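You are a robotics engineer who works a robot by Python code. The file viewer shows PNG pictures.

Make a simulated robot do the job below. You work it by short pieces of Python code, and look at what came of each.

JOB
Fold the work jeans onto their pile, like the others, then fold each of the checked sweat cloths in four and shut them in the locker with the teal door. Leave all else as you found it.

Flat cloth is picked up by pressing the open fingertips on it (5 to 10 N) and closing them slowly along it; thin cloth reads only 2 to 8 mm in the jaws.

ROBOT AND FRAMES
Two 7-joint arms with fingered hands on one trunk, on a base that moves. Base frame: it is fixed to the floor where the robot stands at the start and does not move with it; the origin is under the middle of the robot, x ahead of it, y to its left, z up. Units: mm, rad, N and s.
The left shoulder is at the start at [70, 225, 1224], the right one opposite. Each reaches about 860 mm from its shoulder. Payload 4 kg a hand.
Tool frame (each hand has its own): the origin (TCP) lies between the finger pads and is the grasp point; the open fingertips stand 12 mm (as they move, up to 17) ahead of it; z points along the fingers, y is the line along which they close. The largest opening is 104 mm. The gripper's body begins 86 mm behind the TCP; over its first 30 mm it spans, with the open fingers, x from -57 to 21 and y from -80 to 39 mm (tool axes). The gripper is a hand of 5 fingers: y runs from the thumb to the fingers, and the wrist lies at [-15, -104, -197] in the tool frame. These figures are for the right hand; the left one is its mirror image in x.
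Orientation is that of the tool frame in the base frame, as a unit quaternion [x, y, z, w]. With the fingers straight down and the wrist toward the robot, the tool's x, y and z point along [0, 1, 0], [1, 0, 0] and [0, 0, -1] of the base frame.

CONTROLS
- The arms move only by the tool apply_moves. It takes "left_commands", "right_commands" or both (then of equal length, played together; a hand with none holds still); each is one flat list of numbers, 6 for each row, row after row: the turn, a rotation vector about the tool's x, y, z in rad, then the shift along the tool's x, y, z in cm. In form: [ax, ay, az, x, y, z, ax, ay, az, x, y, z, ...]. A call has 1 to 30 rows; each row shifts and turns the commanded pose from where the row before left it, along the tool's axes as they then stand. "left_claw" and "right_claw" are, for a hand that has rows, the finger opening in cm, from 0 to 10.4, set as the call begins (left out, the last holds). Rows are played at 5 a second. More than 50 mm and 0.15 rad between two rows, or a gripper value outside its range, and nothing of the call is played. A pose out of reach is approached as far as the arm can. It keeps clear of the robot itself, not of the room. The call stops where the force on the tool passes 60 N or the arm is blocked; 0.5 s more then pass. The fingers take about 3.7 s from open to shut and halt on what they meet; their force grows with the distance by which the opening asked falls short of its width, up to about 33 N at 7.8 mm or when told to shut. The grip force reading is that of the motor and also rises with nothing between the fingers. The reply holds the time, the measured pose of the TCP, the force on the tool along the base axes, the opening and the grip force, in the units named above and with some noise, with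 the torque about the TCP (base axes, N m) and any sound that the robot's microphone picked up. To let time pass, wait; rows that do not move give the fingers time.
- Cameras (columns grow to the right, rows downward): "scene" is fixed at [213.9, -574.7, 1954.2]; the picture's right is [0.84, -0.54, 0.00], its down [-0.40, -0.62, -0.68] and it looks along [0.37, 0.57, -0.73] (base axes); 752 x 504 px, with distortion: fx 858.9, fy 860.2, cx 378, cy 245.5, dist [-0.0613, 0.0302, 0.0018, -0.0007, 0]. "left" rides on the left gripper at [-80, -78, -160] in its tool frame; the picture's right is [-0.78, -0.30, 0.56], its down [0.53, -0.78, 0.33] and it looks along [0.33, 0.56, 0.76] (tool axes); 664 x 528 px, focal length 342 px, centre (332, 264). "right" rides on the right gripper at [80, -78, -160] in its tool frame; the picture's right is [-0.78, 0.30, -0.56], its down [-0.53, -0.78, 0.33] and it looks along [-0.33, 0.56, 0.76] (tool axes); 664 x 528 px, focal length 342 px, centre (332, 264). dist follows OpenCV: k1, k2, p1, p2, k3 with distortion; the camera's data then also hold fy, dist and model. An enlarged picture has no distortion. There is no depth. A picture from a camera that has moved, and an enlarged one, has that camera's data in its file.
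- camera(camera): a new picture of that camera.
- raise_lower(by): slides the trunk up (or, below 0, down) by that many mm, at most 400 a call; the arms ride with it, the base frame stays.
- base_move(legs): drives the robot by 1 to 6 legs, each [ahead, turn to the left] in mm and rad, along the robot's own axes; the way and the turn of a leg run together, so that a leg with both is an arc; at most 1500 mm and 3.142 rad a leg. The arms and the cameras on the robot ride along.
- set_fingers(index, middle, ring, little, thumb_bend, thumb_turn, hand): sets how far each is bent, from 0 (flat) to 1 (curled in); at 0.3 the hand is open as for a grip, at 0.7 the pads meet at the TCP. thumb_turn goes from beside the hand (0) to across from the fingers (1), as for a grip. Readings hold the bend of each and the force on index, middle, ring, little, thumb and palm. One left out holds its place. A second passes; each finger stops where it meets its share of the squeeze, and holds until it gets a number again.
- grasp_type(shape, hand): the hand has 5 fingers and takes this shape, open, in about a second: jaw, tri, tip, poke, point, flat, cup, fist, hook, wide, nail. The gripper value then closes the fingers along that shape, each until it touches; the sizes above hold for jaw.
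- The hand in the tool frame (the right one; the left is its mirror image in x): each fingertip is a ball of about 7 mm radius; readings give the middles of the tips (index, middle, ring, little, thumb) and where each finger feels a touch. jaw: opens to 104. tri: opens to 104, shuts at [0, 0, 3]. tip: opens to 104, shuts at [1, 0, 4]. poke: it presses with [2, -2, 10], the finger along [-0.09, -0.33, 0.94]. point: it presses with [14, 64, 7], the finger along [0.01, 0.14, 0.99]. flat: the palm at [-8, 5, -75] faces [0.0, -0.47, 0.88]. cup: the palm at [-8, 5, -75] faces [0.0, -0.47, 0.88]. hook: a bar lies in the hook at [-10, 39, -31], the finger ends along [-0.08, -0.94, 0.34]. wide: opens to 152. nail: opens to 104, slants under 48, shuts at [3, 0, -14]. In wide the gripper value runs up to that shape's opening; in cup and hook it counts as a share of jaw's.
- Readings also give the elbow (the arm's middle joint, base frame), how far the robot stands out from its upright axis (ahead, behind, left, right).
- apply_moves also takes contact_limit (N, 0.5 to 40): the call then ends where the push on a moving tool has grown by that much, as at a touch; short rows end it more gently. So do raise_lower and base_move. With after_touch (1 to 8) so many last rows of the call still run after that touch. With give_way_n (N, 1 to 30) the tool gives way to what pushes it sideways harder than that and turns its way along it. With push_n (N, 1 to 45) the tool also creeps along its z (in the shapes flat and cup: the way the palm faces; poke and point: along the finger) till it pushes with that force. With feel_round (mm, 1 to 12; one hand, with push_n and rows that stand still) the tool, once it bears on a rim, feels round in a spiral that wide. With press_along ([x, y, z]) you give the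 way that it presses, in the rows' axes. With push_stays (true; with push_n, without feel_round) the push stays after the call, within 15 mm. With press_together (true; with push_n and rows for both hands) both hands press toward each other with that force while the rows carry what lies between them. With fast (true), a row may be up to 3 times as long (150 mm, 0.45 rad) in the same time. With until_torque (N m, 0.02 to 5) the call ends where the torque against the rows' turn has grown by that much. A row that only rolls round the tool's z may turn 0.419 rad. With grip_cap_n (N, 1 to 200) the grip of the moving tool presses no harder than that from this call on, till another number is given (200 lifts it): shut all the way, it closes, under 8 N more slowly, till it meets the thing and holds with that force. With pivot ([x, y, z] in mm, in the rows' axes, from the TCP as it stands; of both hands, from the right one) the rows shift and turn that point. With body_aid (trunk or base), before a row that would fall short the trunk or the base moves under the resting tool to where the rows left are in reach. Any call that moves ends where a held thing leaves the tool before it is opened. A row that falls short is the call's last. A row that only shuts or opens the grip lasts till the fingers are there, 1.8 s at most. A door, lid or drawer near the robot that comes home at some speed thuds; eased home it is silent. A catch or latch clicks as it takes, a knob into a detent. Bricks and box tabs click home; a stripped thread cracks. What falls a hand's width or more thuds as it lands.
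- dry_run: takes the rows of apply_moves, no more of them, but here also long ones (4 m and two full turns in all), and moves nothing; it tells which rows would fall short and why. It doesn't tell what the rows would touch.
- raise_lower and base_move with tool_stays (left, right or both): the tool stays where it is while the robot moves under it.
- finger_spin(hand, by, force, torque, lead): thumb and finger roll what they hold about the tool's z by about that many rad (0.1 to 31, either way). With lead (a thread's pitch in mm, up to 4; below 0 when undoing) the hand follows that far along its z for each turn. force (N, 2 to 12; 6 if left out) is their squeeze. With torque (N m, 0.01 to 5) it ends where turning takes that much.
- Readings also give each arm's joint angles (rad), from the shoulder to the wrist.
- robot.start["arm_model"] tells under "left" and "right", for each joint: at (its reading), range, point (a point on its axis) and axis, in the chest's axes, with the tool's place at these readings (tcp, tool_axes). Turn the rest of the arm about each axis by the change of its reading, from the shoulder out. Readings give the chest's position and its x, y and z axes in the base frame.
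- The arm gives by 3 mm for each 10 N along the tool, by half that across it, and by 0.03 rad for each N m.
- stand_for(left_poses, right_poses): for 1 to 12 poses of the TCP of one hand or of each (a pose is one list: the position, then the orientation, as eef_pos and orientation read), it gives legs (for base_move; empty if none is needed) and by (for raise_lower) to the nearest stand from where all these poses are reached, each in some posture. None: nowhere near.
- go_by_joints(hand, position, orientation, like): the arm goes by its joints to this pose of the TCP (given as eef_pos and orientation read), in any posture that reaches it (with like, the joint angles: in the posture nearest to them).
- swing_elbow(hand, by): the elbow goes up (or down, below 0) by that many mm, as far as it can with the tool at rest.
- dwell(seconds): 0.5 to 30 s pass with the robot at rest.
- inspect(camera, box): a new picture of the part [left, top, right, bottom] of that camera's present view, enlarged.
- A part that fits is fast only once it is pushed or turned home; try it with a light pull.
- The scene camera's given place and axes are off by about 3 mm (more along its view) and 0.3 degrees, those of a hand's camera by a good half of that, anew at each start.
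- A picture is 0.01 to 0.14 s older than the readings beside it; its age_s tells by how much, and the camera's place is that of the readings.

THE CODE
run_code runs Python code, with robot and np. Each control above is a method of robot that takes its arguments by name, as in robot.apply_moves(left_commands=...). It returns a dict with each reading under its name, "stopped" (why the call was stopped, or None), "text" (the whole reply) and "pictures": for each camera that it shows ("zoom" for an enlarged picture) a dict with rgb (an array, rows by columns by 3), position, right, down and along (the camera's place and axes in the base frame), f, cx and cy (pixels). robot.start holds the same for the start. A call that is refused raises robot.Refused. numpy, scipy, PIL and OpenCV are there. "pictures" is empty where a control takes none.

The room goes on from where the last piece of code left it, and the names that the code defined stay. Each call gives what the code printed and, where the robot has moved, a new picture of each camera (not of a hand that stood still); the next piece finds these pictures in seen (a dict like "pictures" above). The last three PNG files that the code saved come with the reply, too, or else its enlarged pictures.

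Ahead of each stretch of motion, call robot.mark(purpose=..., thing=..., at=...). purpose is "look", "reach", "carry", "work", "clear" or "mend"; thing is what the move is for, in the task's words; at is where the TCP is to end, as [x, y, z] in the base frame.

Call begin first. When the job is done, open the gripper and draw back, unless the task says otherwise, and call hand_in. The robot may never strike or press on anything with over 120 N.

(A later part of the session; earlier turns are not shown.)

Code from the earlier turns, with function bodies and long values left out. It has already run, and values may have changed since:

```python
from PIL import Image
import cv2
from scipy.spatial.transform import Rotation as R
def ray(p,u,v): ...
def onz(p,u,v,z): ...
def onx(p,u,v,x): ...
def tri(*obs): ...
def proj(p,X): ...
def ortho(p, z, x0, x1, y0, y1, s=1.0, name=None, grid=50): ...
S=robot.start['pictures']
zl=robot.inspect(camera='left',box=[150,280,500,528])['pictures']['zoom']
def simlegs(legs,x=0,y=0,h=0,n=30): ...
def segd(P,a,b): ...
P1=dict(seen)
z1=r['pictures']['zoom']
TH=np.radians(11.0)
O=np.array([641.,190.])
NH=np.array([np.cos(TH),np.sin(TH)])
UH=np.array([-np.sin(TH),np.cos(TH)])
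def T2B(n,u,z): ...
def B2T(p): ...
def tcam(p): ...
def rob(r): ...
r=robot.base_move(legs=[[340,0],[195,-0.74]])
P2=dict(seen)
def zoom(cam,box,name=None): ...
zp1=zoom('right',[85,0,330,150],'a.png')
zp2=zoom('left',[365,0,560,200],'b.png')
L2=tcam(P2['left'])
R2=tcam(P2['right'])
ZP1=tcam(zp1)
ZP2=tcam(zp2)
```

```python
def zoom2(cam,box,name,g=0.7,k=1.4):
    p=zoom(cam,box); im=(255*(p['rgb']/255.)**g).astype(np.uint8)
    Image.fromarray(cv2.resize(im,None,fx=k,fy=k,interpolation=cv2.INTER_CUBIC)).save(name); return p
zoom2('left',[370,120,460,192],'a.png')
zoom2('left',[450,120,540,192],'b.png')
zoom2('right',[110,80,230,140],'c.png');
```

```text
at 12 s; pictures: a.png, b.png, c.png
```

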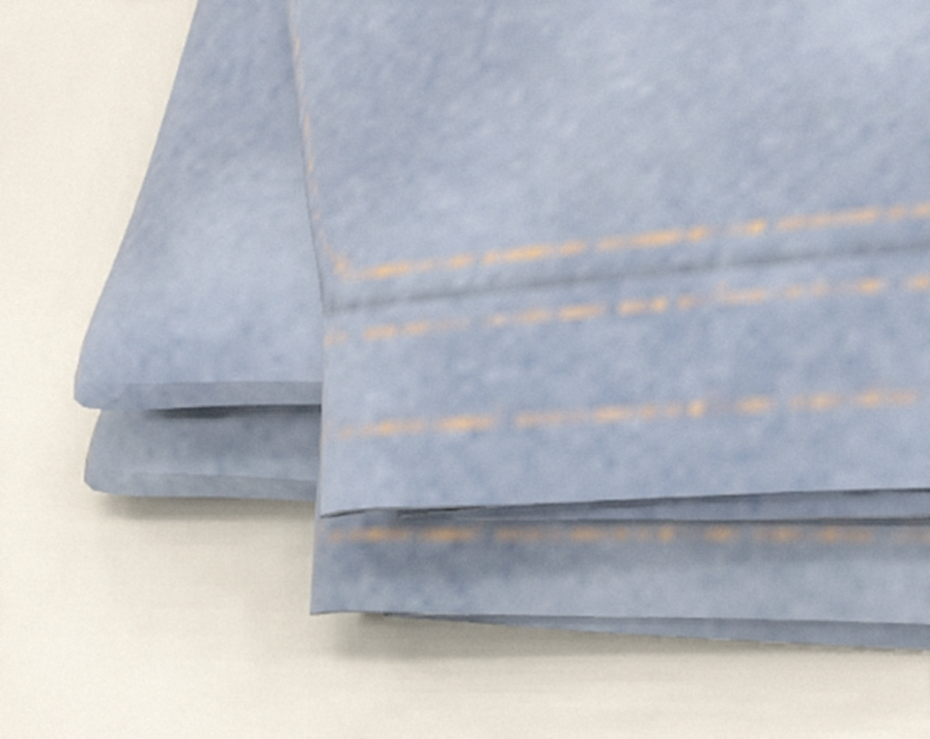

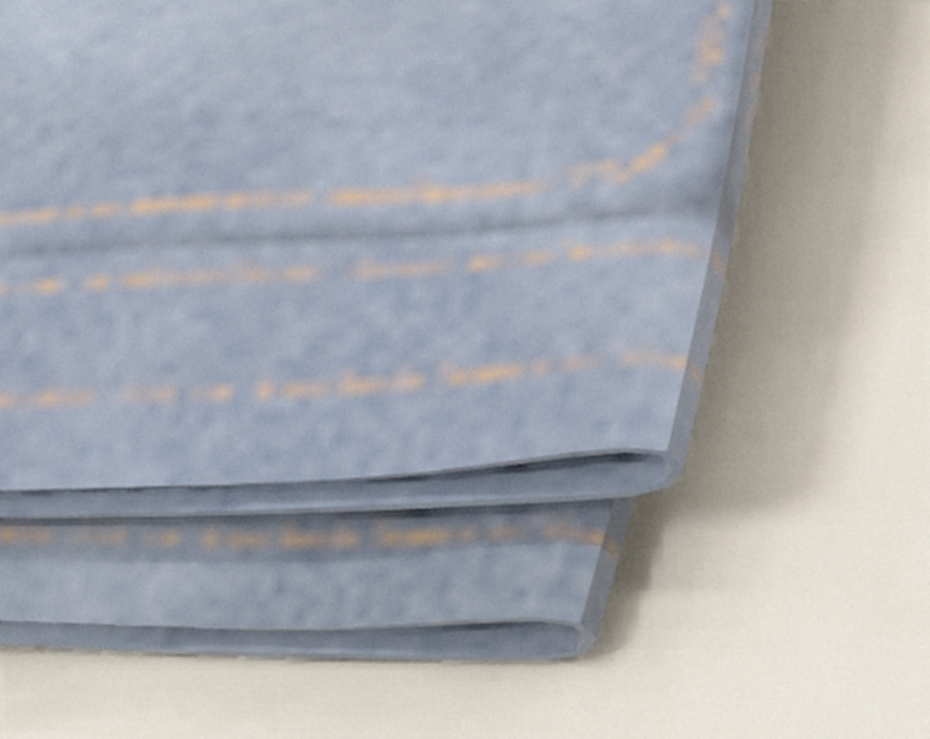

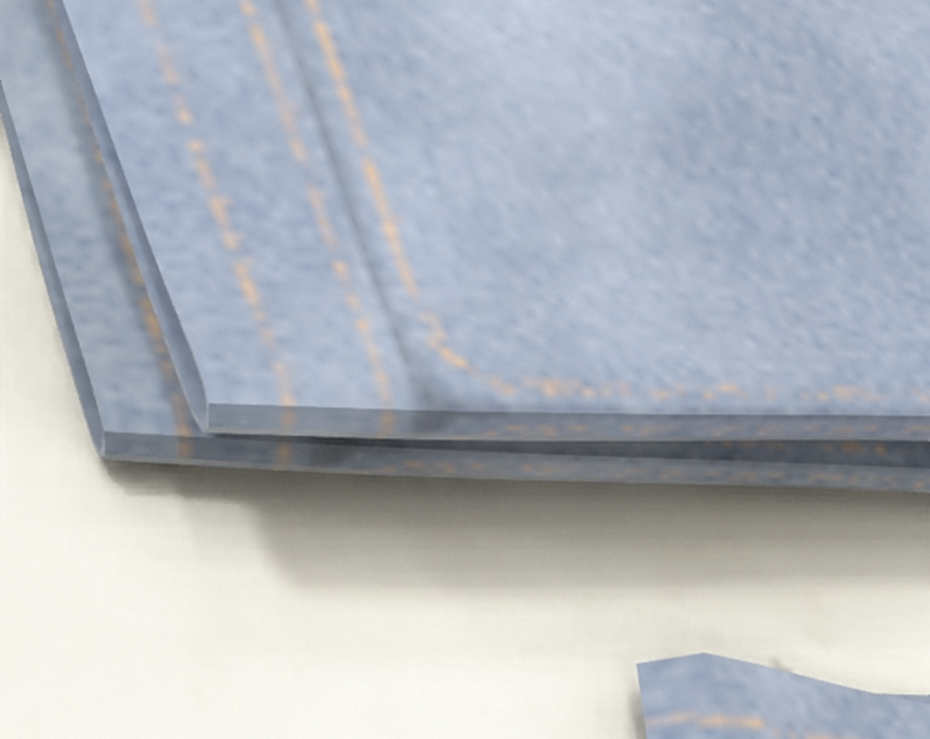

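```python
ZT=803
pts=[onz(S['scene'],u,v,ZT) for u,v in [(0,21),(100,109),(200,198),(300,295),(340,333)]]
pts+=[onz(zl,631,131,ZT),onz(zl,120,527,ZT),onz(P2['left'],331,196,ZT),onz(P2['left'],663,215,ZT),onz(P2['right'],195,527,ZT),onz(P2['right'],60,0,ZT)]
for p in pts: print(p.round(),B2T(p).round())
print('far',B2T(onz(P2['right'],360,40,ZT)),B2T(onz(S['left'],295,117,ZT)),B2T(onz(S['scene'],380,0,ZT)))
a=ortho(tcam(P1['scene']),806,-50,850,-50,2200,0.55,grid=100)
b=ortho(R2,806,-50,850,-50,2200,0.55,grid=100)
Image.fromarray(np.vstack([a,b])).save('a.png')
```

```text
[ 414. 1453.  803.] [  18. 1283.  803.]
[501. 982. 803.] [ 14. 805. 803.]
[567. 611. 803.] [  8. 427. 803.]
[612. 295. 803.] [ -8. 109. 803.]
[628. 188. 803.] [-13.   0. 803.]
[628. 189. 803.] [-13.   2. 803.]
[513. 814. 803.] [ -6. 637. 803.]
[ 226. 2294.  803.] [  -6. 2144.  803.]
[ 335. 1753.  803.] [  -3. 1592.  803.]
[ 404. 1365.  803.] [  -9. 1198.  803.]
[ 251. 2164.  803.] [  -6. 2013.  803.]
far [ 755.06408822 2159.47761399  803.        ] [739.82844609   1.67486952 803.        ] [750.62242236 699.74428615 803.        ]
at 12 s; pictures: a.png
```

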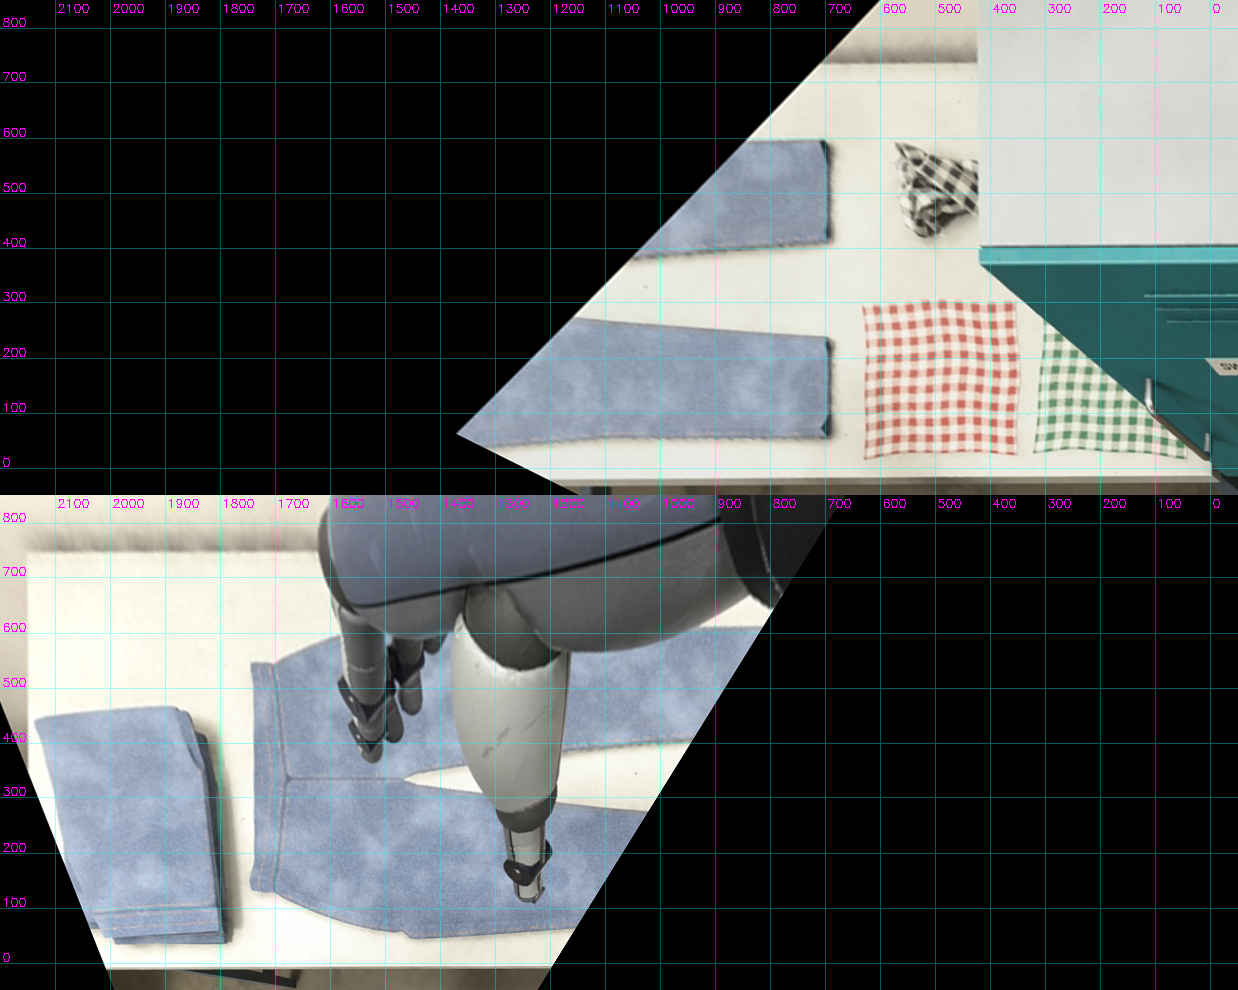

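```python
last=r if 'left_eef_pos' in r else None
print(last is not None)
def pose(h,r=None):
    r=r or last
    return np.array(r[h+'_eef_pos'],float),R.from_quat(r[h+'_orientation'])
def rows_from(p0,R0,poses):
    out=[]
    for p,Rq in poses:
        w=(R0.inv()*Rq).as_rotvec(); t=R0.inv().apply(np.array(p)-p0)/10
        out+=list(w)+list(t); p0=np.array(p,float);R0=Rq
    return [float(x) for x in out]
DOWN=R.from_matrix(np.array([[0,1,0],[1,0,0],[0,0,-1.]]).T)
x,y,h=last['robot x, y, heading']
def RB(a,l,z): return np.array([x+a*np.cos(h)-l*np.sin(h),y+a*np.sin(h)+l*np.cos(h),z])
p0,R0=pose('right')
for z,tilt in ((900,0),(700,0),(790,0.9)):
    Rq=R.from_euler('z',h)*R.from_euler('y',tilt)*DOWN
    ps=[(RB(420,-40,z),Rq)]+[(RB(a,-40,z),Rq) for a in range(400,80,-20)]
    d=robot.dry_run(right_commands=rows_from(p0,R0,ps))
    print(z,tilt,d['text'])
print(d.keys())
```

```text
True
900 0 right hand would fall short: row 8, 9, 10, 11, 12, 13, 14, 15, 16, 17 (row 8: the arm would meet the robot's body; short by 8.0 mm and 0.0 rad; the last pose is in reach with the trunk moved by 100.0 mm; with body_aid the robot looks for a place from which the rows are in reach)
right fingertips at the last pose, as now bent (base frame): [[37.0, 1371.0, 897.0], [51.0, 1362.0, 896.0], [65.0, 1353.0, 900.0], [77.0, 1343.0, 919.0], [-24.0, 1271.0, 898.0]]
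700 0 right hand would fall short: row 11, 12, 13, 14, 15, 16, 17 (row 11: joint 3, 5 at its end (1 is at the shoulder); short by 20.0 mm and 0.017 rad; another posture of the arm reaches the last pose; with body_aid the robot looks for a place from which the rows are in reach)
right fingertips at the last pose, as now bent (base frame): [[37.0, 1371.0, 697.0], [52.0, 1363.0, 696.0], [66.0, 1353.0, 700.0], [77.0, 1343.0, 719.0], [-24.0, 1271.0, 698.0]]
790 0.9 every row is in reach
right fingertips at the last pose, as now bent (base frame): [[23.0, 1351.0, 742.0], [37.0, 1341.0, 741.0], [53.0, 1334.0, 743.0], [73.0, 1337.0, 756.0], [-12.0, 1288.0, 834.0]]
dict_keys(['stopped', 'text', 'every row is in reach', 'right fingertips at the last pose, as now bent (base frame)', 'pictures'])
at 12 s; pictures: scene
```

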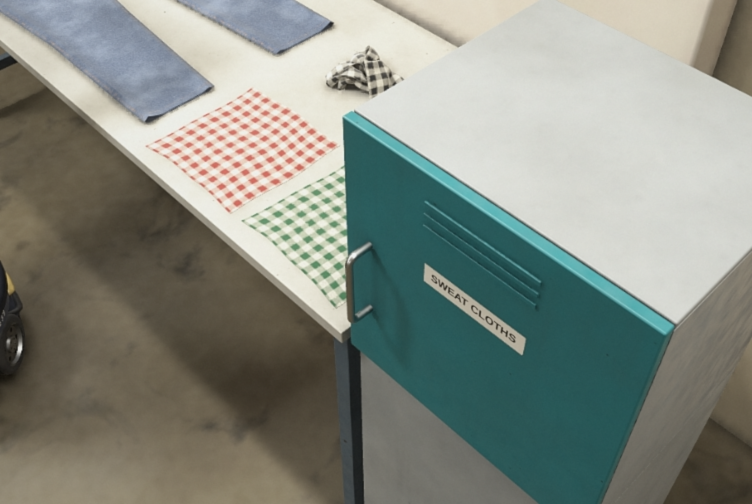

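```python
import re
for z in (700,790,850,900,950,1000,1050):
    Rq=R.from_euler('z',h)*R.from_euler('y',0.9)*DOWN
    A=list(range(280,-160,-20))
    ps=[(RB(300,-40,z),Rq)]+[(RB(a,-40,z),Rq) for a in A]
    d=robot.dry_run(right_commands=rows_from(p0,R0,ps))
    t=d['text'].split('\n')[0]; m=re.search(r'\(row (\d+): ([^;]*);',t)
    print(z,(A[int(m.group(1))-2],m.group(2)) if m else t)
```

```text
700 (-20, "the arm would meet the robot's body")
790 (-20, "the arm would meet the robot's body")
850 (80, "the arm would meet the robot's body")
900 (80, "the arm would meet the robot's body")
950 (120, 'joint 4 at its end (1 is at the shoulder)')
1000 (180, "the arm would meet the robot's body")
1050 (180, "the arm would meet the robot's body")
at 12 s; pictures: scene
```

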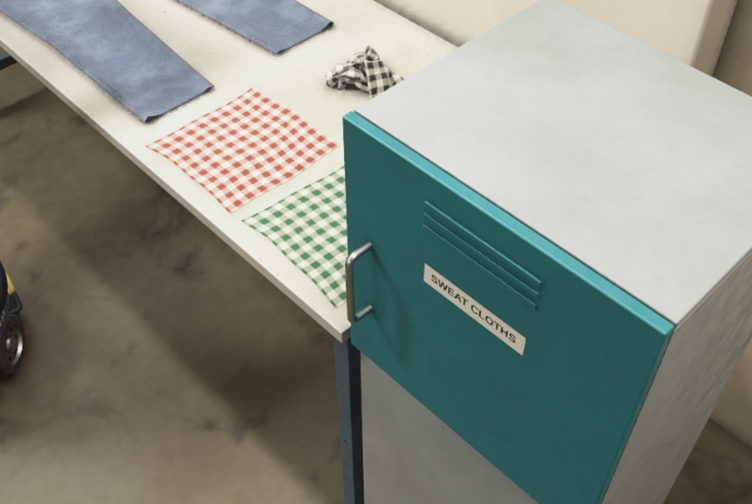

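```python
from scipy.optimize import least_squares
AM=robot.start['arm_model']
def fk(h,q):
    m=AM[h];Rm=np.eye(3);t=np.zeros(3);P=[]
    for i in range(7):
        a=np.array(m['axis'][i]);a/=np.linalg.norm(a);p=np.array(m['point'][i])
        P.append(Rm@p+t)
        Ri=R.from_rotvec(a*(q[i]-m['at'][i])).as_matrix()
        t=t+Rm@(p-Ri@p);Rm=Rm@Ri
    return Rm@np.array(m['tcp'])+t,Rm@np.array(m['tool_axes']).T,np.array(P)
def ik(h,p,Rq,q0,w=0.02):
    rg=np.array(AM[h]['range']);lo=rg[:,0]+0.03;hi=rg[:,1]-0.03
    Rt=Rq.as_matrix();q0=np.clip(q0,lo+1e-3,hi-1e-3)
    def f(q):
        a,b,_=fk(h,q); return np.r_[(a-p)/100,R.from_matrix(b@Rt.T).as_rotvec()*2,w*(q-q0)]
    s=least_squares(f,q0,bounds=(lo,hi),xtol=1e-5,ftol=1e-6,max_nfev=60)
    e=f(s.x);return s.x,np.linalg.norm(e[:3])*100,np.linalg.norm(e[3:6])/2
def ori(yaw=0,pitch=0,roll=0):
    # table frame, degrees. yaw: direction of tool y (thumb->fingers); pitch>0: fingers point toward that direction; roll>0: fingers point to the left of it
    return R.from_euler('z',yaw,degrees=True)*R.from_euler('y',-pitch,degrees=True)*R.from_euler('x',roll,degrees=True)*DOWN
def chk(h,path,stand,zc,q0=None,verbose=True):
    q=np.array(q0 if q0 is not None else last[h+'_joint angles']);Rs=R.from_euler('z',stand[2]);res=[]
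    for p,Rq in path:
        pl=Rs.inv().apply(np.array(p,float)-[stand[0],stand[1],zc])
        q,e,er=ik(h,pl,Rs.inv()*Rq,q);P=fk(h,q)[2]
        res.append((e,er))
        if verbose: print(np.round(p),round(e,1),round(er,2),q.round(2),'elb',(Rs.apply(P[3])+[stand[0],stand[1],zc]).round())
    return q,np.max(res,0)
print(ori(0,30).apply([0,0,1]),ori(0,0,30).apply([0,0,1]))
for zc in (1120,1180):
  for hh,u in (('left',1640),('right',740)):
    print(zc,hh)
    chk(hh,[((450,u,950),ori()),((590,u,815),ori()),((520,u,1000),ori(0,10)),((333,u,1060),ori(0,15)),((150,u,1000),ori(0,20)),((80,u,840),ori(0,30))],(-190,1190,0),zc)
```

```text
[ 0.5        0.        -0.8660254] [ 0.         0.5       -0.8660254]
1120 left
[ 450 1640  950] 0.0 0.0 [ 1.34  1.1  -1.15  1.35 -1.86  1.13 -2.91] elb [  44. 1701. 1091.]
[ 590 1640  815] 19.1 0.14 [ 1.44  0.64 -1.79  0.63 -1.58  0.6  -2.97] elb [ 154. 1596. 1080.]
[ 520 1640 1000] 0.0 0.0 [ 1.77  0.99 -1.72  1.14 -1.63  0.82 -2.94] elb [  74. 1680. 1155.]
[ 333 1640 1060] 0.0 0.0 [ 1.91  1.57 -1.58  1.93 -1.79  1.03 -2.72] elb [-100. 1745. 1127.]
[ 150 1640 1000] 0.0 0.0 [ 1.93  2.29 -1.61  2.42 -1.7   0.92 -2.97] elb [-308. 1677. 1048.]
[  80 1640  840] 0.0 0.0 [ 1.51  2.48 -2.24  2.33 -2.25 -0.13 -2.97] elb [-371. 1631. 1124.]
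1120 right
[450 740 950] 0.0 0.0 [ 1.29  1.09 -1.07  1.35 -1.89  1.16 -2.92] elb [  45.  681. 1083.]
[590 740 815] 19.1 0.14 [ 1.44  0.64 -1.78  0.63 -1.58  0.6  -2.97] elb [ 154.  784. 1080.]
[ 520  740 1000] 0.0 0.0 [ 1.77  0.99 -1.72  1.14 -1.63  0.82 -2.94] elb [  74.  700. 1155.]
[ 333  740 1060] 0.0 0.0 [ 1.91  1.57 -1.58  1.92 -1.79  1.03 -2.72] elb [-100.  635. 1127.]
[ 150  740 1000] 0.0 0.0 [ 1.93  2.29 -1.61  2.42 -1.7   0.92 -2.97] elb [-308.  703. 1048.]
[ 80 740 840] 0.0 0.0 [ 1.51  2.48 -2.24  2.33 -2.25 -0.13 -2.97] elb [-371.  749. 1124.]
1180 left
[ 450 1640  950] 0.0 0.0 [ 1.24  1.1  -1.19  1.35 -1.88  0.99 -2.89] elb [  39. 1701. 1134.]
[ 590 1640  815] 24.0 0.16 [ 1.34  0.59 -1.79  0.55 -1.58  0.49 -2.97] elb [ 156. 1582. 1109.]
[ 520 1640 1000] 0.0 0.0 [ 1.66  1.   -1.73  1.16 -1.67  0.7  -2.91] elb [  74. 1682. 1194.]
[ 333 1640 1060] 0.0 0.0 [ 1.76  1.61 -1.62  1.97 -1.9   0.87 -2.66] elb [-113. 1746. 1181.]
[ 150 1640 1000] 0.0 0.0 [ 1.7   2.31 -1.75  2.42 -1.87  0.59 -2.93] elb [-326. 1672. 1150.]
[  80 1640  840] 0.0 0.0 [ 1.7   2.47 -2.47  2.2  -2.4  -0.16 -2.97] elb [-366. 1631. 1132.]
1180 right
[450 740 950] 0.0 0.0 [ 1.19  1.09 -1.11  1.35 -1.91  1.02 -2.9 ] elb [  39.  680. 1126.]
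[590 740 815] 24.0 0.16 [ 1.34  0.59 -1.79  0.55 -1.58  0.49 -2.97] elb [ 156.  798. 1109.]
[ 520  740 1000] 0.0 0.0 [ 1.66  1.   -1.73  1.16 -1.67  0.7  -2.91] elb [  74.  698. 1194.]
[ 333  740 1060] 0.0 0.0 [ 1.76  1.61 -1.62  1.97 -1.9   0.87 -2.66] elb [-113.  634. 1181.]
[ 150  740 1000] 0.0 0.0 [ 1.7   2.31 -1.75  2.42 -1.87  0.59 -2.93] elb [-326.  708. 1150.]
[ 80 740 840] 0.0 0.0 [ 1.7   2.47 -2.47  2.2  -2.39 -0.15 -2.97] elb [-366.  749. 1132.]
at 12 s; pictures: none, as the robot has not moved
```

```python
QF=np.array([1.3,1.0,-1.1,1.4,1.25,-1.1,0.3])
st=(-180,1190,0)
for zc in (1140,):
  for hh,u,s in (('left',1640,1),('right',740,-1)):
    print(zc,hh)
    chk(hh,[((520,u,900),ori(15*s)),((590,u,815),ori(15*s)),((520,u,1000),ori(10*s,10)),((333,u,1060),ori(0,15)),((150,u,1000),ori(-5*s,20)),((80,u,840),ori(-10*s,30))],st,zc,QF)
print('fold2');chk('right',[((150,700,815),ori(90)),((150,850,1000),ori(90)),((150,1050,1100),ori(90,-10)),((150,1380,850),ori(90,-25))],st,1140,QF)
print('fold3');chk('left',[((220,1730,815),ori(-90)),((220,1600,1000),ori(-90)),((220,1380,1100),ori(-90,-10)),((220,1020,850),ori(-90,-25))],st,1140,QF)
```

```text
1140 left
[ 520 1640  900] 0.0 0.0 [ 1.28  0.88 -1.17  1.09  1.04 -1.05  0.49] elb [ 107. 1658. 1083.]
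[ 590 1640  815] 2.2 0.01 [ 1.32  0.4  -1.08  0.14  1.16 -0.74 -0.01] elb [ 194. 1526. 1073.]
[ 520 1640 1000] 0.0 0.0 [ 1.32  0.98 -1.03  1.27  1.   -1.08  0.44] elb [  85. 1679. 1100.]
[ 333 1640 1060] 0.0 0.0 [ 1.32  1.62 -1.06  1.97  1.33 -0.96  0.44] elb [-107. 1745. 1149.]
[ 150 1640 1000] 0.0 0.0 [ 1.57  2.33 -1.53  2.39  1.64 -0.6  -0.05] elb [-324. 1667. 1142.]
[  80 1640  840] 0.2 0.0 [ 1.67  2.54 -2.26  2.2   2.71 -0.34 -1.77] elb [-370. 1616. 1101.]
1140 right
[520 740 900] 0.0 0.0 [ 1.28  0.88 -1.17  1.09  1.04 -1.05  0.49] elb [ 107.  722. 1083.]
[590 740 815] 2.2 0.01 [ 1.32  0.4  -1.08  0.14  1.16 -0.74 -0.02] elb [ 194.  854. 1073.]
[ 520  740 1000] 0.0 0.0 [ 1.32  0.98 -1.03  1.27  1.   -1.08  0.44] elb [  85.  701. 1100.]
[ 333  740 1060] 0.0 0.0 [ 1.32  1.62 -1.06  1.97  1.33 -0.96  0.44] elb [-107.  635. 1149.]
[ 150  740 1000] 0.0 0.0 [ 1.57  2.33 -1.53  2.39  1.65 -0.6  -0.05] elb [-324.  713. 1142.]
[ 80 740 840] 0.2 0.0 [ 1.67  2.54 -2.26  2.2   2.71 -0.34 -1.77] elb [-370.  764. 1101.]
fold2
[150 700 815] 0.0 0.0 [ 1.1   1.65 -1.54  1.58  2.28 -1.26 -1.89] elb [-114.  634. 1143.]
[ 150  850 1000] 0.0 0.0 [ 1.36  1.67 -1.18  2.09  2.26 -1.44 -1.13] elb [-121.  635. 1150.]
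[ 150 1050 1100] 0.0 0.0 [ 1.83  0.97 -1.22  2.2   2.15 -1.46 -0.21] elb [  84.  704. 1199.]
[ 150 1380  850] 0.0 0.0 [ 1.53 -0.25 -1.74  1.51  1.5  -1.2   0.21] elb [ 205. 1065. 1125.]
fold3
[ 220 1730  815] 0.0 0.0 [ 0.81  1.39 -1.06  1.16  2.17 -1.51 -1.94] elb [ -48. 1736. 1095.]
[ 220 1600 1000] 0.0 0.0 [ 1.07  1.49 -0.86  1.69  2.19 -1.63 -1.29] elb [ -66. 1743. 1131.]
[ 220 1380 1100] 0.0 0.0 [ 1.55  0.94 -0.97  1.97  2.03 -1.69 -0.41] elb [  97. 1673. 1148.]
[ 220 1020  850] 0.0 0.0 [ 1.35 -0.17 -1.54  1.37  1.35 -1.38 -0.04] elb [ 204. 1340. 1071.]
at 12 s; pictures: none, as the robot has not moved
```

```python
robot.mark(purpose='reach',thing='work jeans',at=list(T2B(340,1205,1170)))
last=robot.base_move(legs=[[45,-0.784],[278,0]])
print(rob(last),last['stopped'],last['stands out'])
```

```text
[-1.80069627e+02  1.19878394e+03 -9.86217719e-04] None [630.0, 270.0, 550.0, 570.0]
at 17 s; pictures: scene, right, left
```

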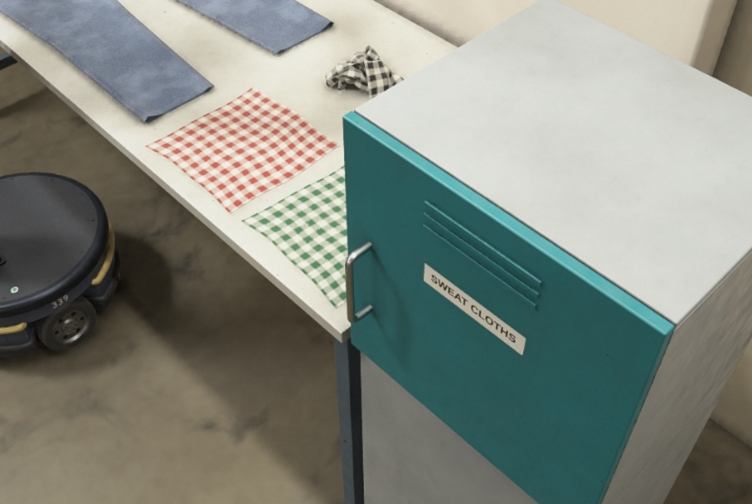

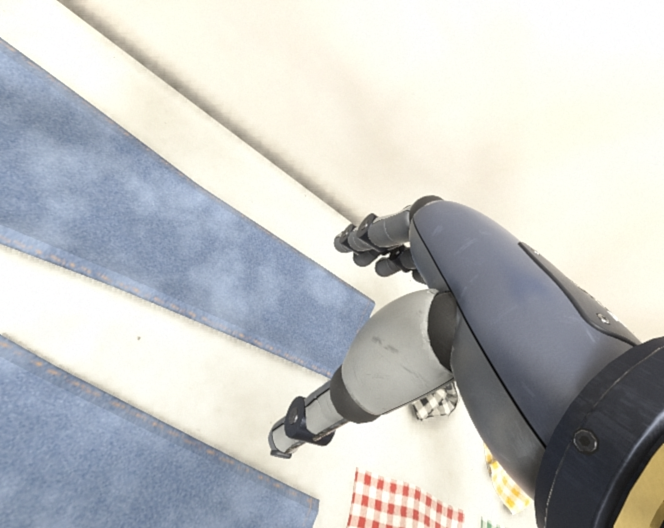

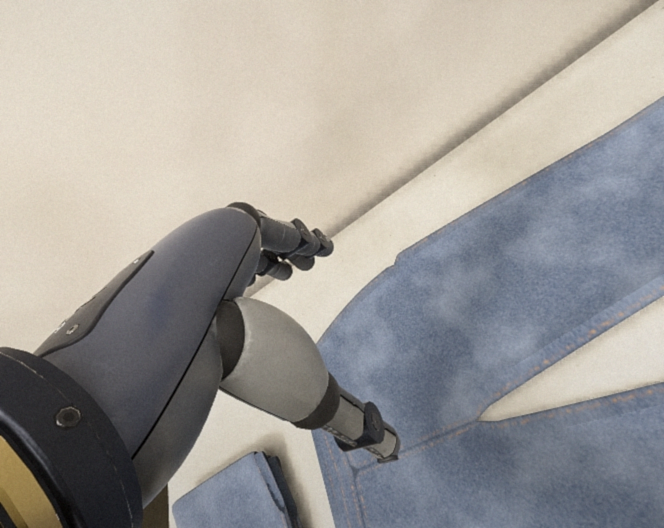

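```python
P3=dict(seen);L3=tcam(P3['left']);R3=tcam(P3['right'])
print('spot',tri((R3,138,338),(R2,414,488)),tri((R3,138,338),(tcam(P1['scene']),166,14)))
print('crotch',tri((L3,479,420),(R2,333,274)))
a=ortho(L3,806,-50,850,500,2200,0.7,grid=50)
b=ortho(R3,806,-50,850,500,2200,0.7,grid=50)
Image.fromarray(np.vstack([a,b])).save('a.png')
st=rob(last)
for hh,u,s in (('left',1640,1),('right',760,-1)):
  for tgt,zc in ((((540,u,960),ori(15*s)),1224),(((500,u,1000),ori(15*s,15)),1224),(((540,u,960),ori(15*s)),1150)):
    q1,_=chk(hh,[tgt],st,zc,QF)
    q0=np.array(last[hh+'_joint angles']);a=fk(hh,q0)[0];b=fk(hh,q1)[0]
    Ps=np.array([fk(hh,q0+(q1-q0)*t)[0] for t in np.linspace(0,1,21)])
    d=np.linalg.norm(np.cross(Ps-a,(b-a)/np.linalg.norm(b-a)),axis=1)
    print('  dev',d.max().round(),'max n',(Ps[:,0].max()+st[0]).round(),'z',(Ps[:,2].min()+zc).round(),(Ps[:,2].max()+zc).round())
```

```text
spot (array([ 349.2, 1041.8,  797.4]), [1.6, 1.6]) (array([ 345.7, 1042.3,  787.1]), [4.5, 4.5])
crotch (array([ 332.9, 1462.9,  807.5]), [3.1, 3.1])
[ 540 1640  960] 0.0 0.0 [ 1.27  0.8  -1.19  0.96  1.03 -0.99  0.47] elb [ 125. 1647. 1159.]
  dev 276.0 max n 642.0 z 960.0 1362.0
[ 500 1640 1000] 0.0 0.0 [ 1.1   1.06 -1.08  1.47  0.73 -0.91  0.81] elb [  52. 1703. 1153.]
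  dev 210.0 max n 570.0 z 1000.0 1335.0
[ 540 1640  960] 0.0 0.0 [ 1.39  0.81 -1.17  0.99  1.06 -1.13  0.44] elb [ 128. 1650. 1115.]
  dev 303.0 max n 634.0 z 960.0 1338.0
[540 760 960] 0.0 0.0 [ 1.27  0.79 -1.19  0.96  1.03 -0.99  0.47] elb [ 125.  752. 1159.]
  dev 300.0 max n 635.0 z 960.0 1363.0
[ 500  760 1000] 0.0 0.0 [ 1.1   1.06 -1.08  1.47  0.73 -0.92  0.82] elb [  52.  695. 1152.]
  dev 236.0 max n 563.0 z 1000.0 1336.0
[540 760 960] 0.0 0.0 [ 1.39  0.81 -1.17  0.99  1.06 -1.13  0.44] elb [ 129.  748. 1115.]
  dev 321.0 max n 627.0 z 960.0 1338.0
at 17 s; pictures: a.png
```

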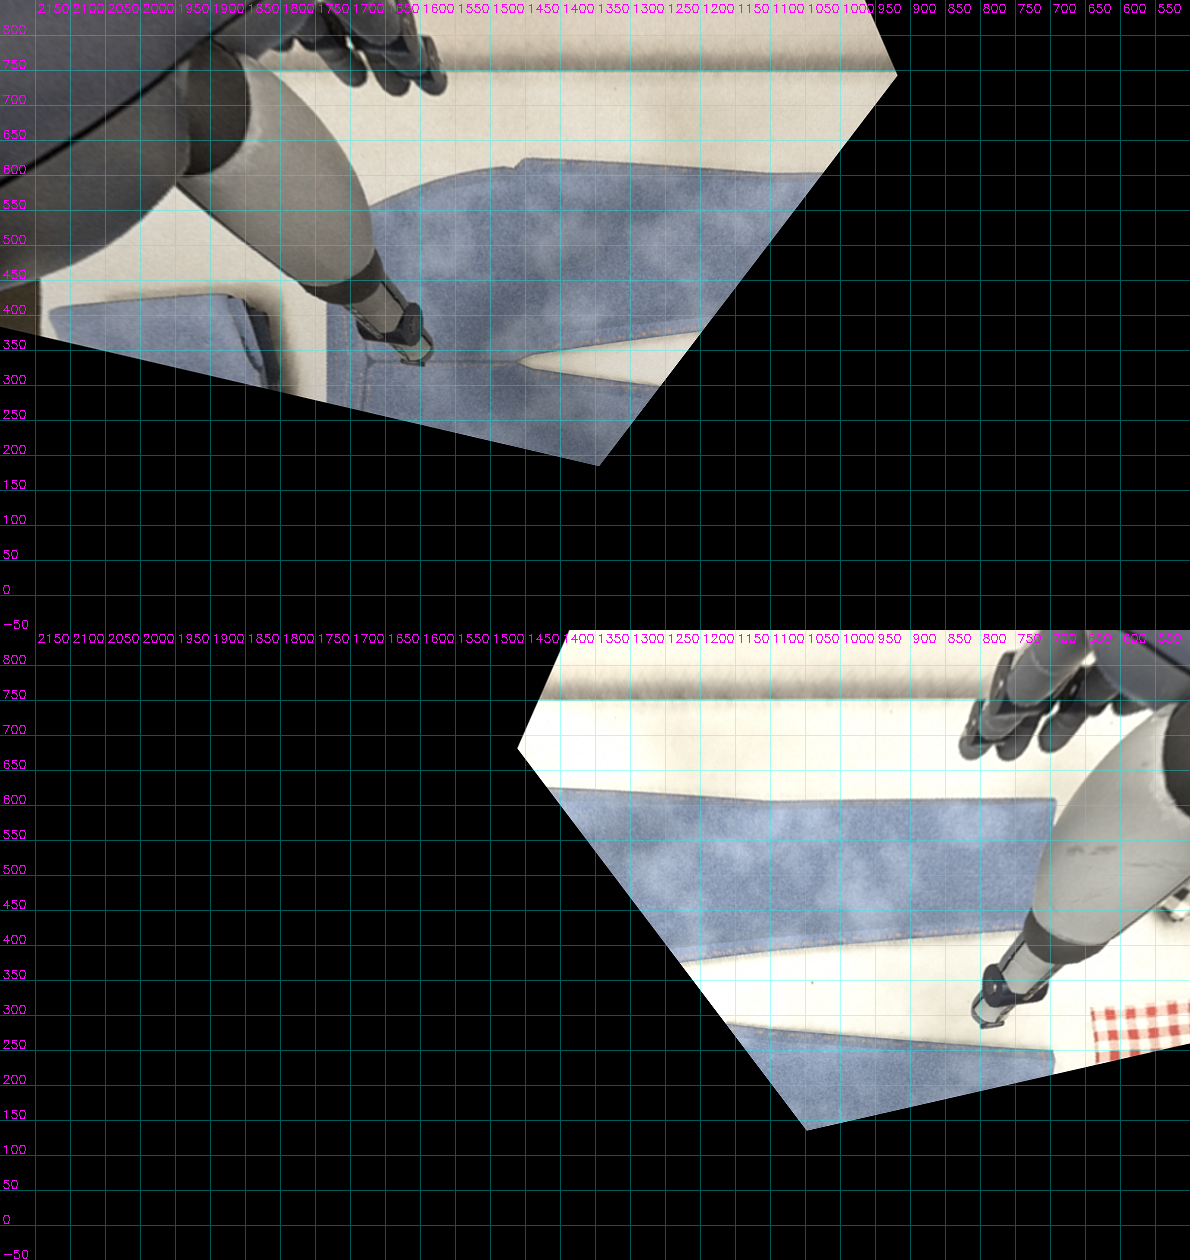

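```python
zc=1124
for hh,u,s in (('left',1650,1),('right',760,-1)):
  best=[]
  for n in (420,470,520):
   for z in (960,1020):
    for pt in (15,30,45):
     for yw in (0,15):
      tgt=((n,u,z),ori(yw*s,pt))
      q1,e=chk(hh,[tgt],st,zc,QF,False)
      q0=np.array(last[hh+'_joint angles']);a=fk(hh,q0)[0];b=fk(hh,q1)[0]
      Ps=np.array([fk(hh,q0+(q1-q0)*t)[0] for t in np.linspace(0,1,21)])
      t=np.clip((Ps-a)@(b-a)/((b-a)@(b-a)),0,1);d=np.linalg.norm(Ps-a-t[:,None]*(b-a),axis=1)
      best.append((round(d.max()),n,z,pt,yw,round(Ps[:,0].max()+st[0]),round(Ps[:,2].min()+zc),q1.round(2).tolist()))
  for b in sorted(best)[:14]: print(hh,b)
```

```text
left (72, 420, 960, 45, 0, 445, 960, [0.88, 1.53, -1.17, 1.88, -0.41, -0.38, 1.94])
left (85, 420, 1020, 45, 0, 442, 1020, [1.13, 1.57, -1.25, 1.92, 0.06, -0.36, 1.51])
left (109, 420, 960, 45, 15, 459, 960, [0.88, 1.45, -1.14, 1.99, -0.19, -0.8, 1.72])
left (121, 420, 960, 30, 0, 468, 960, [1.05, 1.49, -1.15, 1.84, 0.72, -0.46, 0.87])
left (126, 420, 1020, 45, 15, 454, 1020, [1.03, 1.48, -1.12, 2.03, 0.05, -0.8, 1.52])
left (140, 420, 960, 30, 15, 474, 960, [1.0, 1.42, -1.09, 1.94, 0.41, -0.82, 1.24])
left (145, 470, 1020, 45, 0, 489, 1020, [0.53, 1.28, -0.44, 1.75, 0.53, -0.42, 0.81])
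left (149, 470, 1020, 45, 15, 494, 1020, [0.85, 1.29, -0.84, 1.86, 0.12, -0.78, 1.31])
left (155, 470, 960, 30, 0, 513, 960, [1.0, 1.32, -1.02, 1.66, 0.83, -0.5, 0.67])
left (158, 470, 960, 45, 15, 500, 960, [0.37, 1.05, -0.32, 1.82, 0.01, -0.73, 1.09])
left (165, 470, 960, 30, 15, 516, 960, [0.96, 1.25, -0.97, 1.75, 0.45, -0.83, 1.08])
left (170, 420, 1020, 30, 0, 470, 1020, [1.19, 1.49, -1.12, 1.85, 0.96, -0.58, 0.66])
left (170, 470, 960, 45, 0, 500, 960, [0.26, 1.0, -0.09, 1.71, 0.62, -0.44, 0.41])
left (174, 520, 960, 45, 0, 540, 960, [0.56, 1.01, -0.41, 1.52, 0.59, -0.36, 0.49])
right (90, 420, 960, 45, 0, 432, 960, [0.84, 1.51, -1.12, 1.91, -0.36, -0.41, 1.87])
right (105, 420, 1020, 45, 0, 432, 1020, [1.08, 1.55, -1.19, 1.95, 0.07, -0.4, 1.5])
right (130, 420, 960, 45, 15, 447, 960, [0.86, 1.42, -1.11, 2.01, -0.18, -0.83, 1.69])
right (140, 420, 960, 30, 0, 456, 960, [1.03, 1.47, -1.13, 1.87, 0.67, -0.49, 0.92])
right (149, 420, 1020, 45, 15, 444, 1020, [1.01, 1.46, -1.09, 2.05, 0.05, -0.84, 1.51])
right (158, 470, 960, 45, 15, 491, 960, [0.59, 1.19, -0.67, 1.84, -0.07, -0.77, 1.37])
right (163, 420, 960, 30, 15, 464, 960, [0.99, 1.39, -1.07, 1.96, 0.39, -0.86, 1.24])
right (176, 470, 1020, 45, 0, 483, 1020, [0.52, 1.24, -0.41, 1.78, 0.51, -0.46, 0.8])
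right (179, 470, 1020, 45, 15, 487, 1020, [0.85, 1.27, -0.83, 1.88, 0.11, -0.82, 1.3])
right (180, 470, 960, 30, 0, 503, 960, [0.99, 1.3, -1.0, 1.69, 0.78, -0.54, 0.71])
right (187, 420, 1020, 30, 0, 459, 1020, [1.18, 1.48, -1.1, 1.87, 0.91, -0.61, 0.71])
right (193, 470, 960, 30, 15, 507, 960, [0.96, 1.23, -0.96, 1.77, 0.43, -0.86, 1.09])
right (194, 470, 960, 45, 0, 493, 960, [0.27, 0.97, -0.09, 1.74, 0.57, -0.47, 0.43])
right (202, 420, 1020, 30, 15, 462, 1020, [1.14, 1.4, -1.04, 1.97, 0.58, -0.95, 1.09])
at 17 s; pictures: none, as the robot has not moved
```

```python
from scipy.interpolate import PchipInterpolator
from scipy.spatial.transform import Slerp
RZ=R.from_euler('z',TH)
def upd(r):
    global last
    last=r; return r
def tpose(h):
    p,Rq=pose(h); return B2T(p),RZ.inv()*Rq
def mark(purpose,thing,p): robot.mark(purpose=purpose,thing=thing,at=[round(float(v),1) for v in T2B(*p)])
def status(hs=('left','right')):
    print('t',last['time_s'],'stopped',last['stopped'],'rob',rob(last).round(3),'zc',last['chest position'][2])
    for h in hs:
        p,Rq=tpose(h);y_=Rq.apply([0,1,0]);z_=Rq.apply([0,0,1])
        print(' ',h,p.round(1),'y',y_.round(2),'z',z_.round(2),'F',RZ.inv().apply(last[h+'_wrist_force']).round(1),'w',last[h+'_grip_width'],'gf',last[h+'_finger_force'],last[h+'_finger forces'],'q',np.round(last[h+'_joint angles'],2),'elb',B2T(last[h+'_elbow']).round())
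def gj(h,p,Rq,q0):
    q,e=chk(h,[(p,Rq)],rob(last),last['chest position'][2],q0,False)
    return upd(robot.go_by_joints(hand=h,position=[float(v) for v in T2B(*p)],orientation=[float(v) for v in (RZ*Rq).as_quat()],like=[float(v) for v in q]))
mark('reach','work jeans',(440,1650,965))
upd(robot.raise_lower(by=-100))
gj('left',(440,1650,965),ori(3,28),QF)
mark('reach','work jeans',(440,755,965))
gj('right',(440,755,965),ori(-3,28),QF)
status()
```

```text
t 26.4 stopped None rob [-1.802850e+02  1.198724e+03 -1.000000e-03] zc 1123.7
  left [ 440.3 1649.8  965.1] y [0.88 0.04 0.47] z [ 0.47  0.02 -0.88] F [ 3.1 -1.6  0.7] w 103.7 gf 0.1 [0.0, 0.0, 0.1, 0.1, 0.0, 0.0] q [ 1.02  1.41 -1.06  1.79  0.76 -0.58  0.82] elb [ -42. 1747. 1096.]
  right [439.8 754.8 964.8] y [ 0.88 -0.05  0.47] z [ 0.47 -0.03 -0.88] F [ 1.1  0.4 -1.3] w 103.8 gf 0.1 [0.1, 0.0, 0.0, 0.0, 0.1, 0.0] q [ 1.01  1.39 -1.04  1.8   0.72 -0.61  0.84] elb [ -41.  653. 1091.]
at 26 s; pictures: scene, right, left
```

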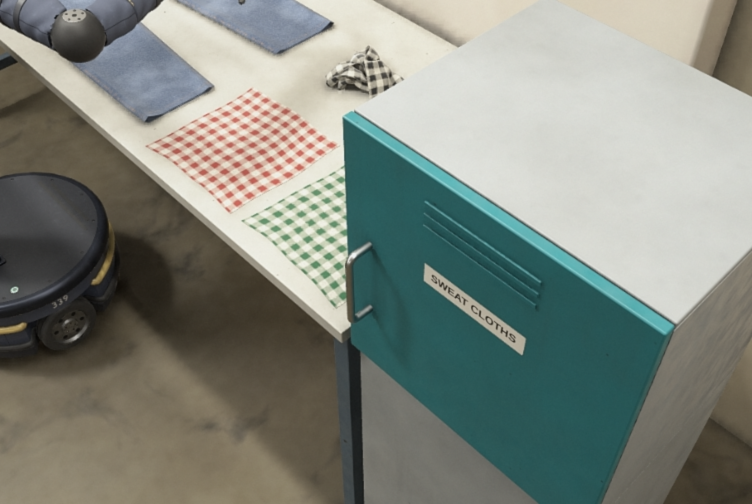

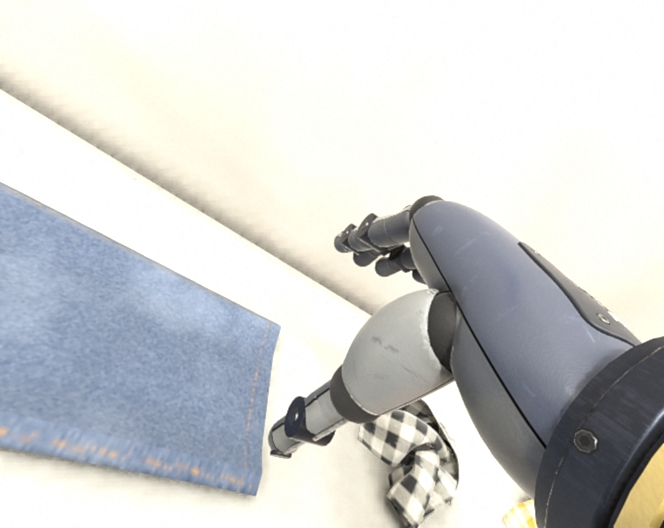

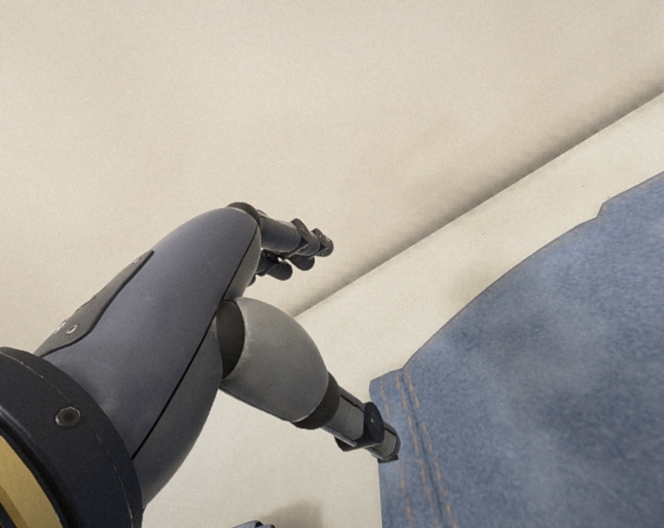

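```python
P4=dict(seen);L4=tcam(P4['left']);R4=tcam(P4['right'])
print('hem corner',tri((R4,280,325),(R3,375,303)),'notch',tri((L4,602,204),(L3,397,253)),'waistcorner',tri((L4,370,381),(R2,360,156)))
a=ortho(L4,804,350,700,1450,1850,1.5,grid=50)
b=ortho(R4,804,350,700,550,950,1.5,grid=50)
Image.fromarray(np.hstack([a,b])).save('a.png')
def curve(h,wps,start=None):
    p0,R0=start or tpose(h)
    Ps=np.array([p0]+[np.array(w[0],float) for w in wps]);Rs=[R0]
    for w in wps: Rs.append(w[1] if len(w)>1 and w[1] is not None else Rs[-1])
    return Ps,R.concatenate(Rs)
def plan(L=None,Rt=None,step=40,astep=0.13,ease=True,linear=False,start={}):
    C={h:curve(h,w,start.get(h)) for h,w in (('left',L),('right',Rt)) if w}
    seg=np.max([np.maximum(np.linalg.norm(np.diff(P,axis=0),axis=1)/step,(Rs[:-1].inv()*Rs[1:]).magnitude()/astep) for P,Rs in C.values()],0)+1e-3
    s=np.r_[0,np.cumsum(seg)]
    F={h:((lambda t,P=P:np.stack([np.interp(t,s,P[:,k]) for k in range(3)],-1)) if linear else PchipInterpolator(s,P),Slerp(s,Rs)) for h,(P,Rs) in C.items()}
    tt=np.linspace(0,s[-1],600);d=0
    for f,g in F.values():
        G=g(tt);d=np.maximum(d,np.maximum(np.linalg.norm(np.diff(f(tt),axis=0),axis=1)/step,(G[:-1].inv()*G[1:]).magnitude()/astep))
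    cum=np.r_[0,np.cumsum(d+1e-9)];tot=cum[-1]
    if ease and tot>2:
        n=int(np.ceil(tot-1.0));wts=np.r_[0.5,np.ones(n),0.5]
    else:
        wts=np.ones(max(1,int(np.ceil(tot-1e-3))))
    tk=np.clip(np.interp(np.cumsum(wts)/wts.sum()*tot,cum,tt),0,s[-1])
    out={}
    for h,(f,g) in F.items():
        poses=[(f(t),g(t)) for t in tk]
        out[h]=(rows_from(C[h][0][0],C[h][1][0],poses),poses)
    return out
def dry(L=None,Rt=None,**k):
    o=plan(L,Rt,**k);n=len(list(o.values())[0][1])
    if n>30:
        k2=dict(k);k2['step']=k.get('step',40)*n/27;k2['astep']=k.get('astep',0.13)*n/27;o=plan(L,Rt,**k2)
    d=robot.dry_run(**{h+'_commands':v[0] for h,v in o.items()})
    print(n,'rows:',[l for l in d['text'].split('\n') if 'fingertips' not in l]);return o
def mv(L=None,Rt=None,lc=None,rc=None,step=40,astep=0.13,ease=True,linear=False,hold=0,**kw):
    o=plan(L,Rt,step,astep,ease,linear)
    rows={h:v[0]+[0.]*6*hold for h,v in o.items()};n=len(list(rows.values())[0])//6
    for i in range(0,n,30):
        a={h+'_commands':v[6*i:6*(i+30)] for h,v in rows.items()}
        if i==0:
            if lc is not None: a['left_claw']=lc/10
            if rc is not None: a['right_claw']=rc/10
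        r=upd(robot.apply_moves(**a,**kw))
        if r['stopped']: print('STOP',r['stopped']);break
    return r
dry([((500,1655,900),ori(12,10)),((527,1655,822),ori(20))],[((540,750,900),ori(-5,10)),((568,750,822),ori(-8))]);
```

```text
hem corner (array([599.6, 699.1, 818. ]), [0.1, 0.1]) notch (array([ 630.7, 1452.8,  798.2]), [0.4, 0.4]) waistcorner (array([ 533.5, 1732.7,  816. ]), [1.6, 1.6])
7 rows: ['every row is in reach']
at 26 s; pictures: scene, a.png
```

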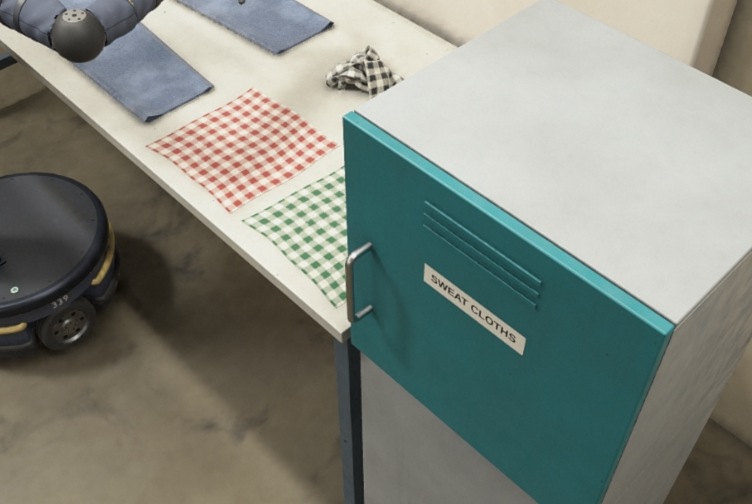

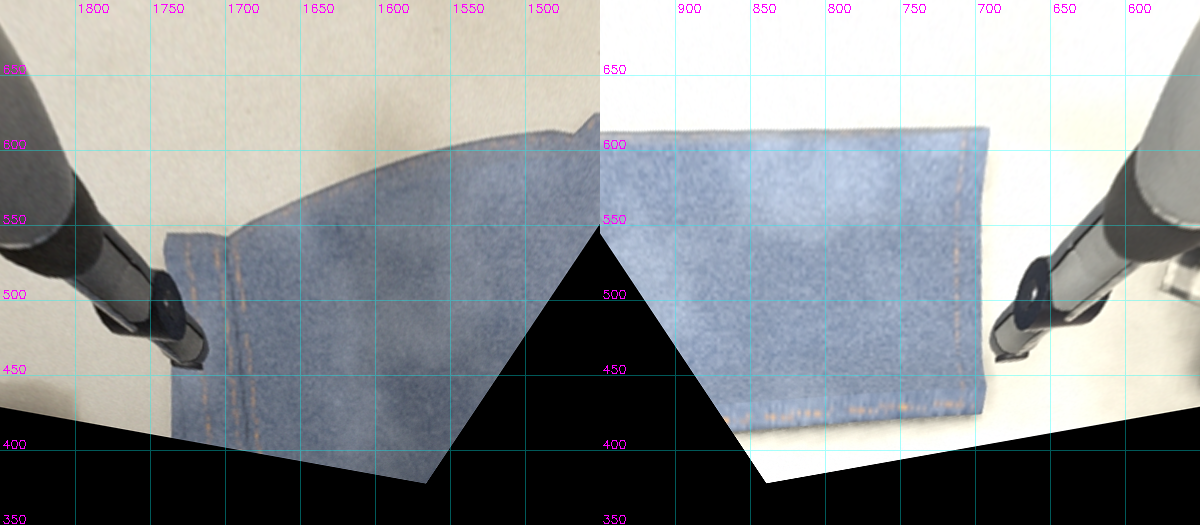

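```python
mark('reach','work jeans',(520,1647,816))
mv([((495,1648,900),ori(12,10)),((520,1647,836),ori(20))],[((535,750,900),ori(-4,10)),((562,748,836),ori(-6))],lc=66,rc=66)
status()
def still(hs,n,claw=None,**kw):
    a={h+'_commands':[0.]*6*n for h in hs}
    if claw is not None: a.update({h+'_claw':claw/10 for h in hs})
    return upd(robot.apply_moves(**a,**kw))
still(('left','right'),10,push_n=7)
status();print(last['text'])
```

```text
t 28.0 stopped None rob [-1.802850e+02  1.198724e+03 -1.000000e-03] zc 1123.6
  left [ 519.3 1647.2  835.9] y [ 0.94  0.34 -0.  ] z [-0.  0. -1.] F [ 1.4 -2.3  1.4] w 66.4 gf 0.0 [0.0, 0.0, 0.0, 0.0, 0.1, 0.0] q [ 1.18  0.86 -1.15  1.08  0.93 -1.01  0.64] elb [ 108. 1661. 1044.]
  right [561.9 748.9 836. ] y [ 1.   -0.1  -0.01] z [-0.01  0.   -1.  ] F [-0.3  0.5 -1.4] w 65.6 gf 0.1 [0.0, 0.0, 0.0, 0.0, 0.1, 0.0] q [ 1.28  0.67 -1.14  0.65  1.22 -0.89  0.04] elb [ 150.  783. 1053.]
t 30.3 stopped None rob [-1.802850e+02  1.198724e+03 -1.000000e-03] zc 1123.6
  left [ 518.8 1646.9  822.4] y [ 0.94  0.34 -0.  ] z [-0.  0. -1.] F [ 0.6 -3.2  1.6] w 66.4 gf 0.0 [0.1, 0.0, 0.0, 0.1, 0.0, 0.1] q [ 1.16  0.85 -1.16  1.07  0.92 -0.98  0.64] elb [ 109. 1659. 1039.]
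  right [561.6 749.  813. ] y [ 1.  -0.1 -0. ] z [-0.  0. -1.] F [0.5 0.6 7.2] w 65.5 gf 0.0 [0.0, 0.1, 0.1, 0.0, 0.1, 0.0] q [ 1.24  0.64 -1.13  0.6   1.22 -0.84  0.01] elb [ 151.  790. 1042.]
time_s: 30.3
left_eef_pos: [836.0, 1905.6, 822.4]
left_orientation: [0.493, 0.87, 0.001, -0.002]
left_wrist_force: [1.2, -3.0, 1.6]
left_mean force: [1.54, -2.55, 2.05]
left_wrist_torque: [0.35, 0.5, 0.47]
left_grip_width: 66.4
left_finger_force: 0.0
left_shape: jaw
left_bend: [0.44, 0.45, 0.45, 0.44, 0.46, 0.99]
left_finger forces: [0.1, 0.0, 0.0, 0.1, 0.0, 0.1]
left_fingertips: [[-6.0, 40.0, 4.5], [10.5, 39.5, 3.7], [27.7, 40.9, -0.3], [42.4, 43.4, -12.5], [-0.1, -40.6, 3.0]]
left_joint angles: [1.159, 0.85, -1.155, 1.07, 0.918, -0.984, 0.642]
left_elbow: [431.0, 1839.0, 1039.0]
right_eef_pos: [1049.4, 1032.4, 813.0]
right_orientation: [0.673, 0.74, 0.0, -0.001]
right_wrist_force: [0.4, 0.7, 7.2]
right_mean force: [-0.21, 0.81, 1.47]
right_wrist_torque: [-0.17, 0.12, -0.05]
right_grip_width: 65.5
right_finger_force: 0.0
right_shape: jaw
right_bend: [0.44, 0.45, 0.45, 0.44, 0.45, 1.0]
right_finger forces: [0.0, 0.1, 0.1, 0.0, 0.1, 0.0]
right_fingertips: [[5.3, 39.7, 3.4], [-11.7, 40.1, 2.5], [-26.8, 41.0, 0.2], [-42.1, 43.2, -13.7], [-1.5, -40.5, 3.4]]
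right_joint angles: [1.239, 0.642, -1.129, 0.602, 1.222, -0.843, 0.012]
right_elbow: [639.0, 994.0, 1042.0]
left joints allow a turn about the tool's z of: [0.873, -1.222]
right joints allow a turn about the tool's z of: [1.047, -0.175]
trunk travel left (down, up): [-619.0, 321.0]
robot x, y, heading: [235.3, 1332.3, 0.191]
stands out: [810.0, 270.0, 540.0, 510.0]
chest position: [235.3, 1333.7, 1123.6]
chest axes: [[0.9825, 0.1861, 0.0009], [-0.1861, 0.9825, -0.0006], [-0.001, 0.0004, 1.0]]
at 30 s; pictures: scene, right, left
```

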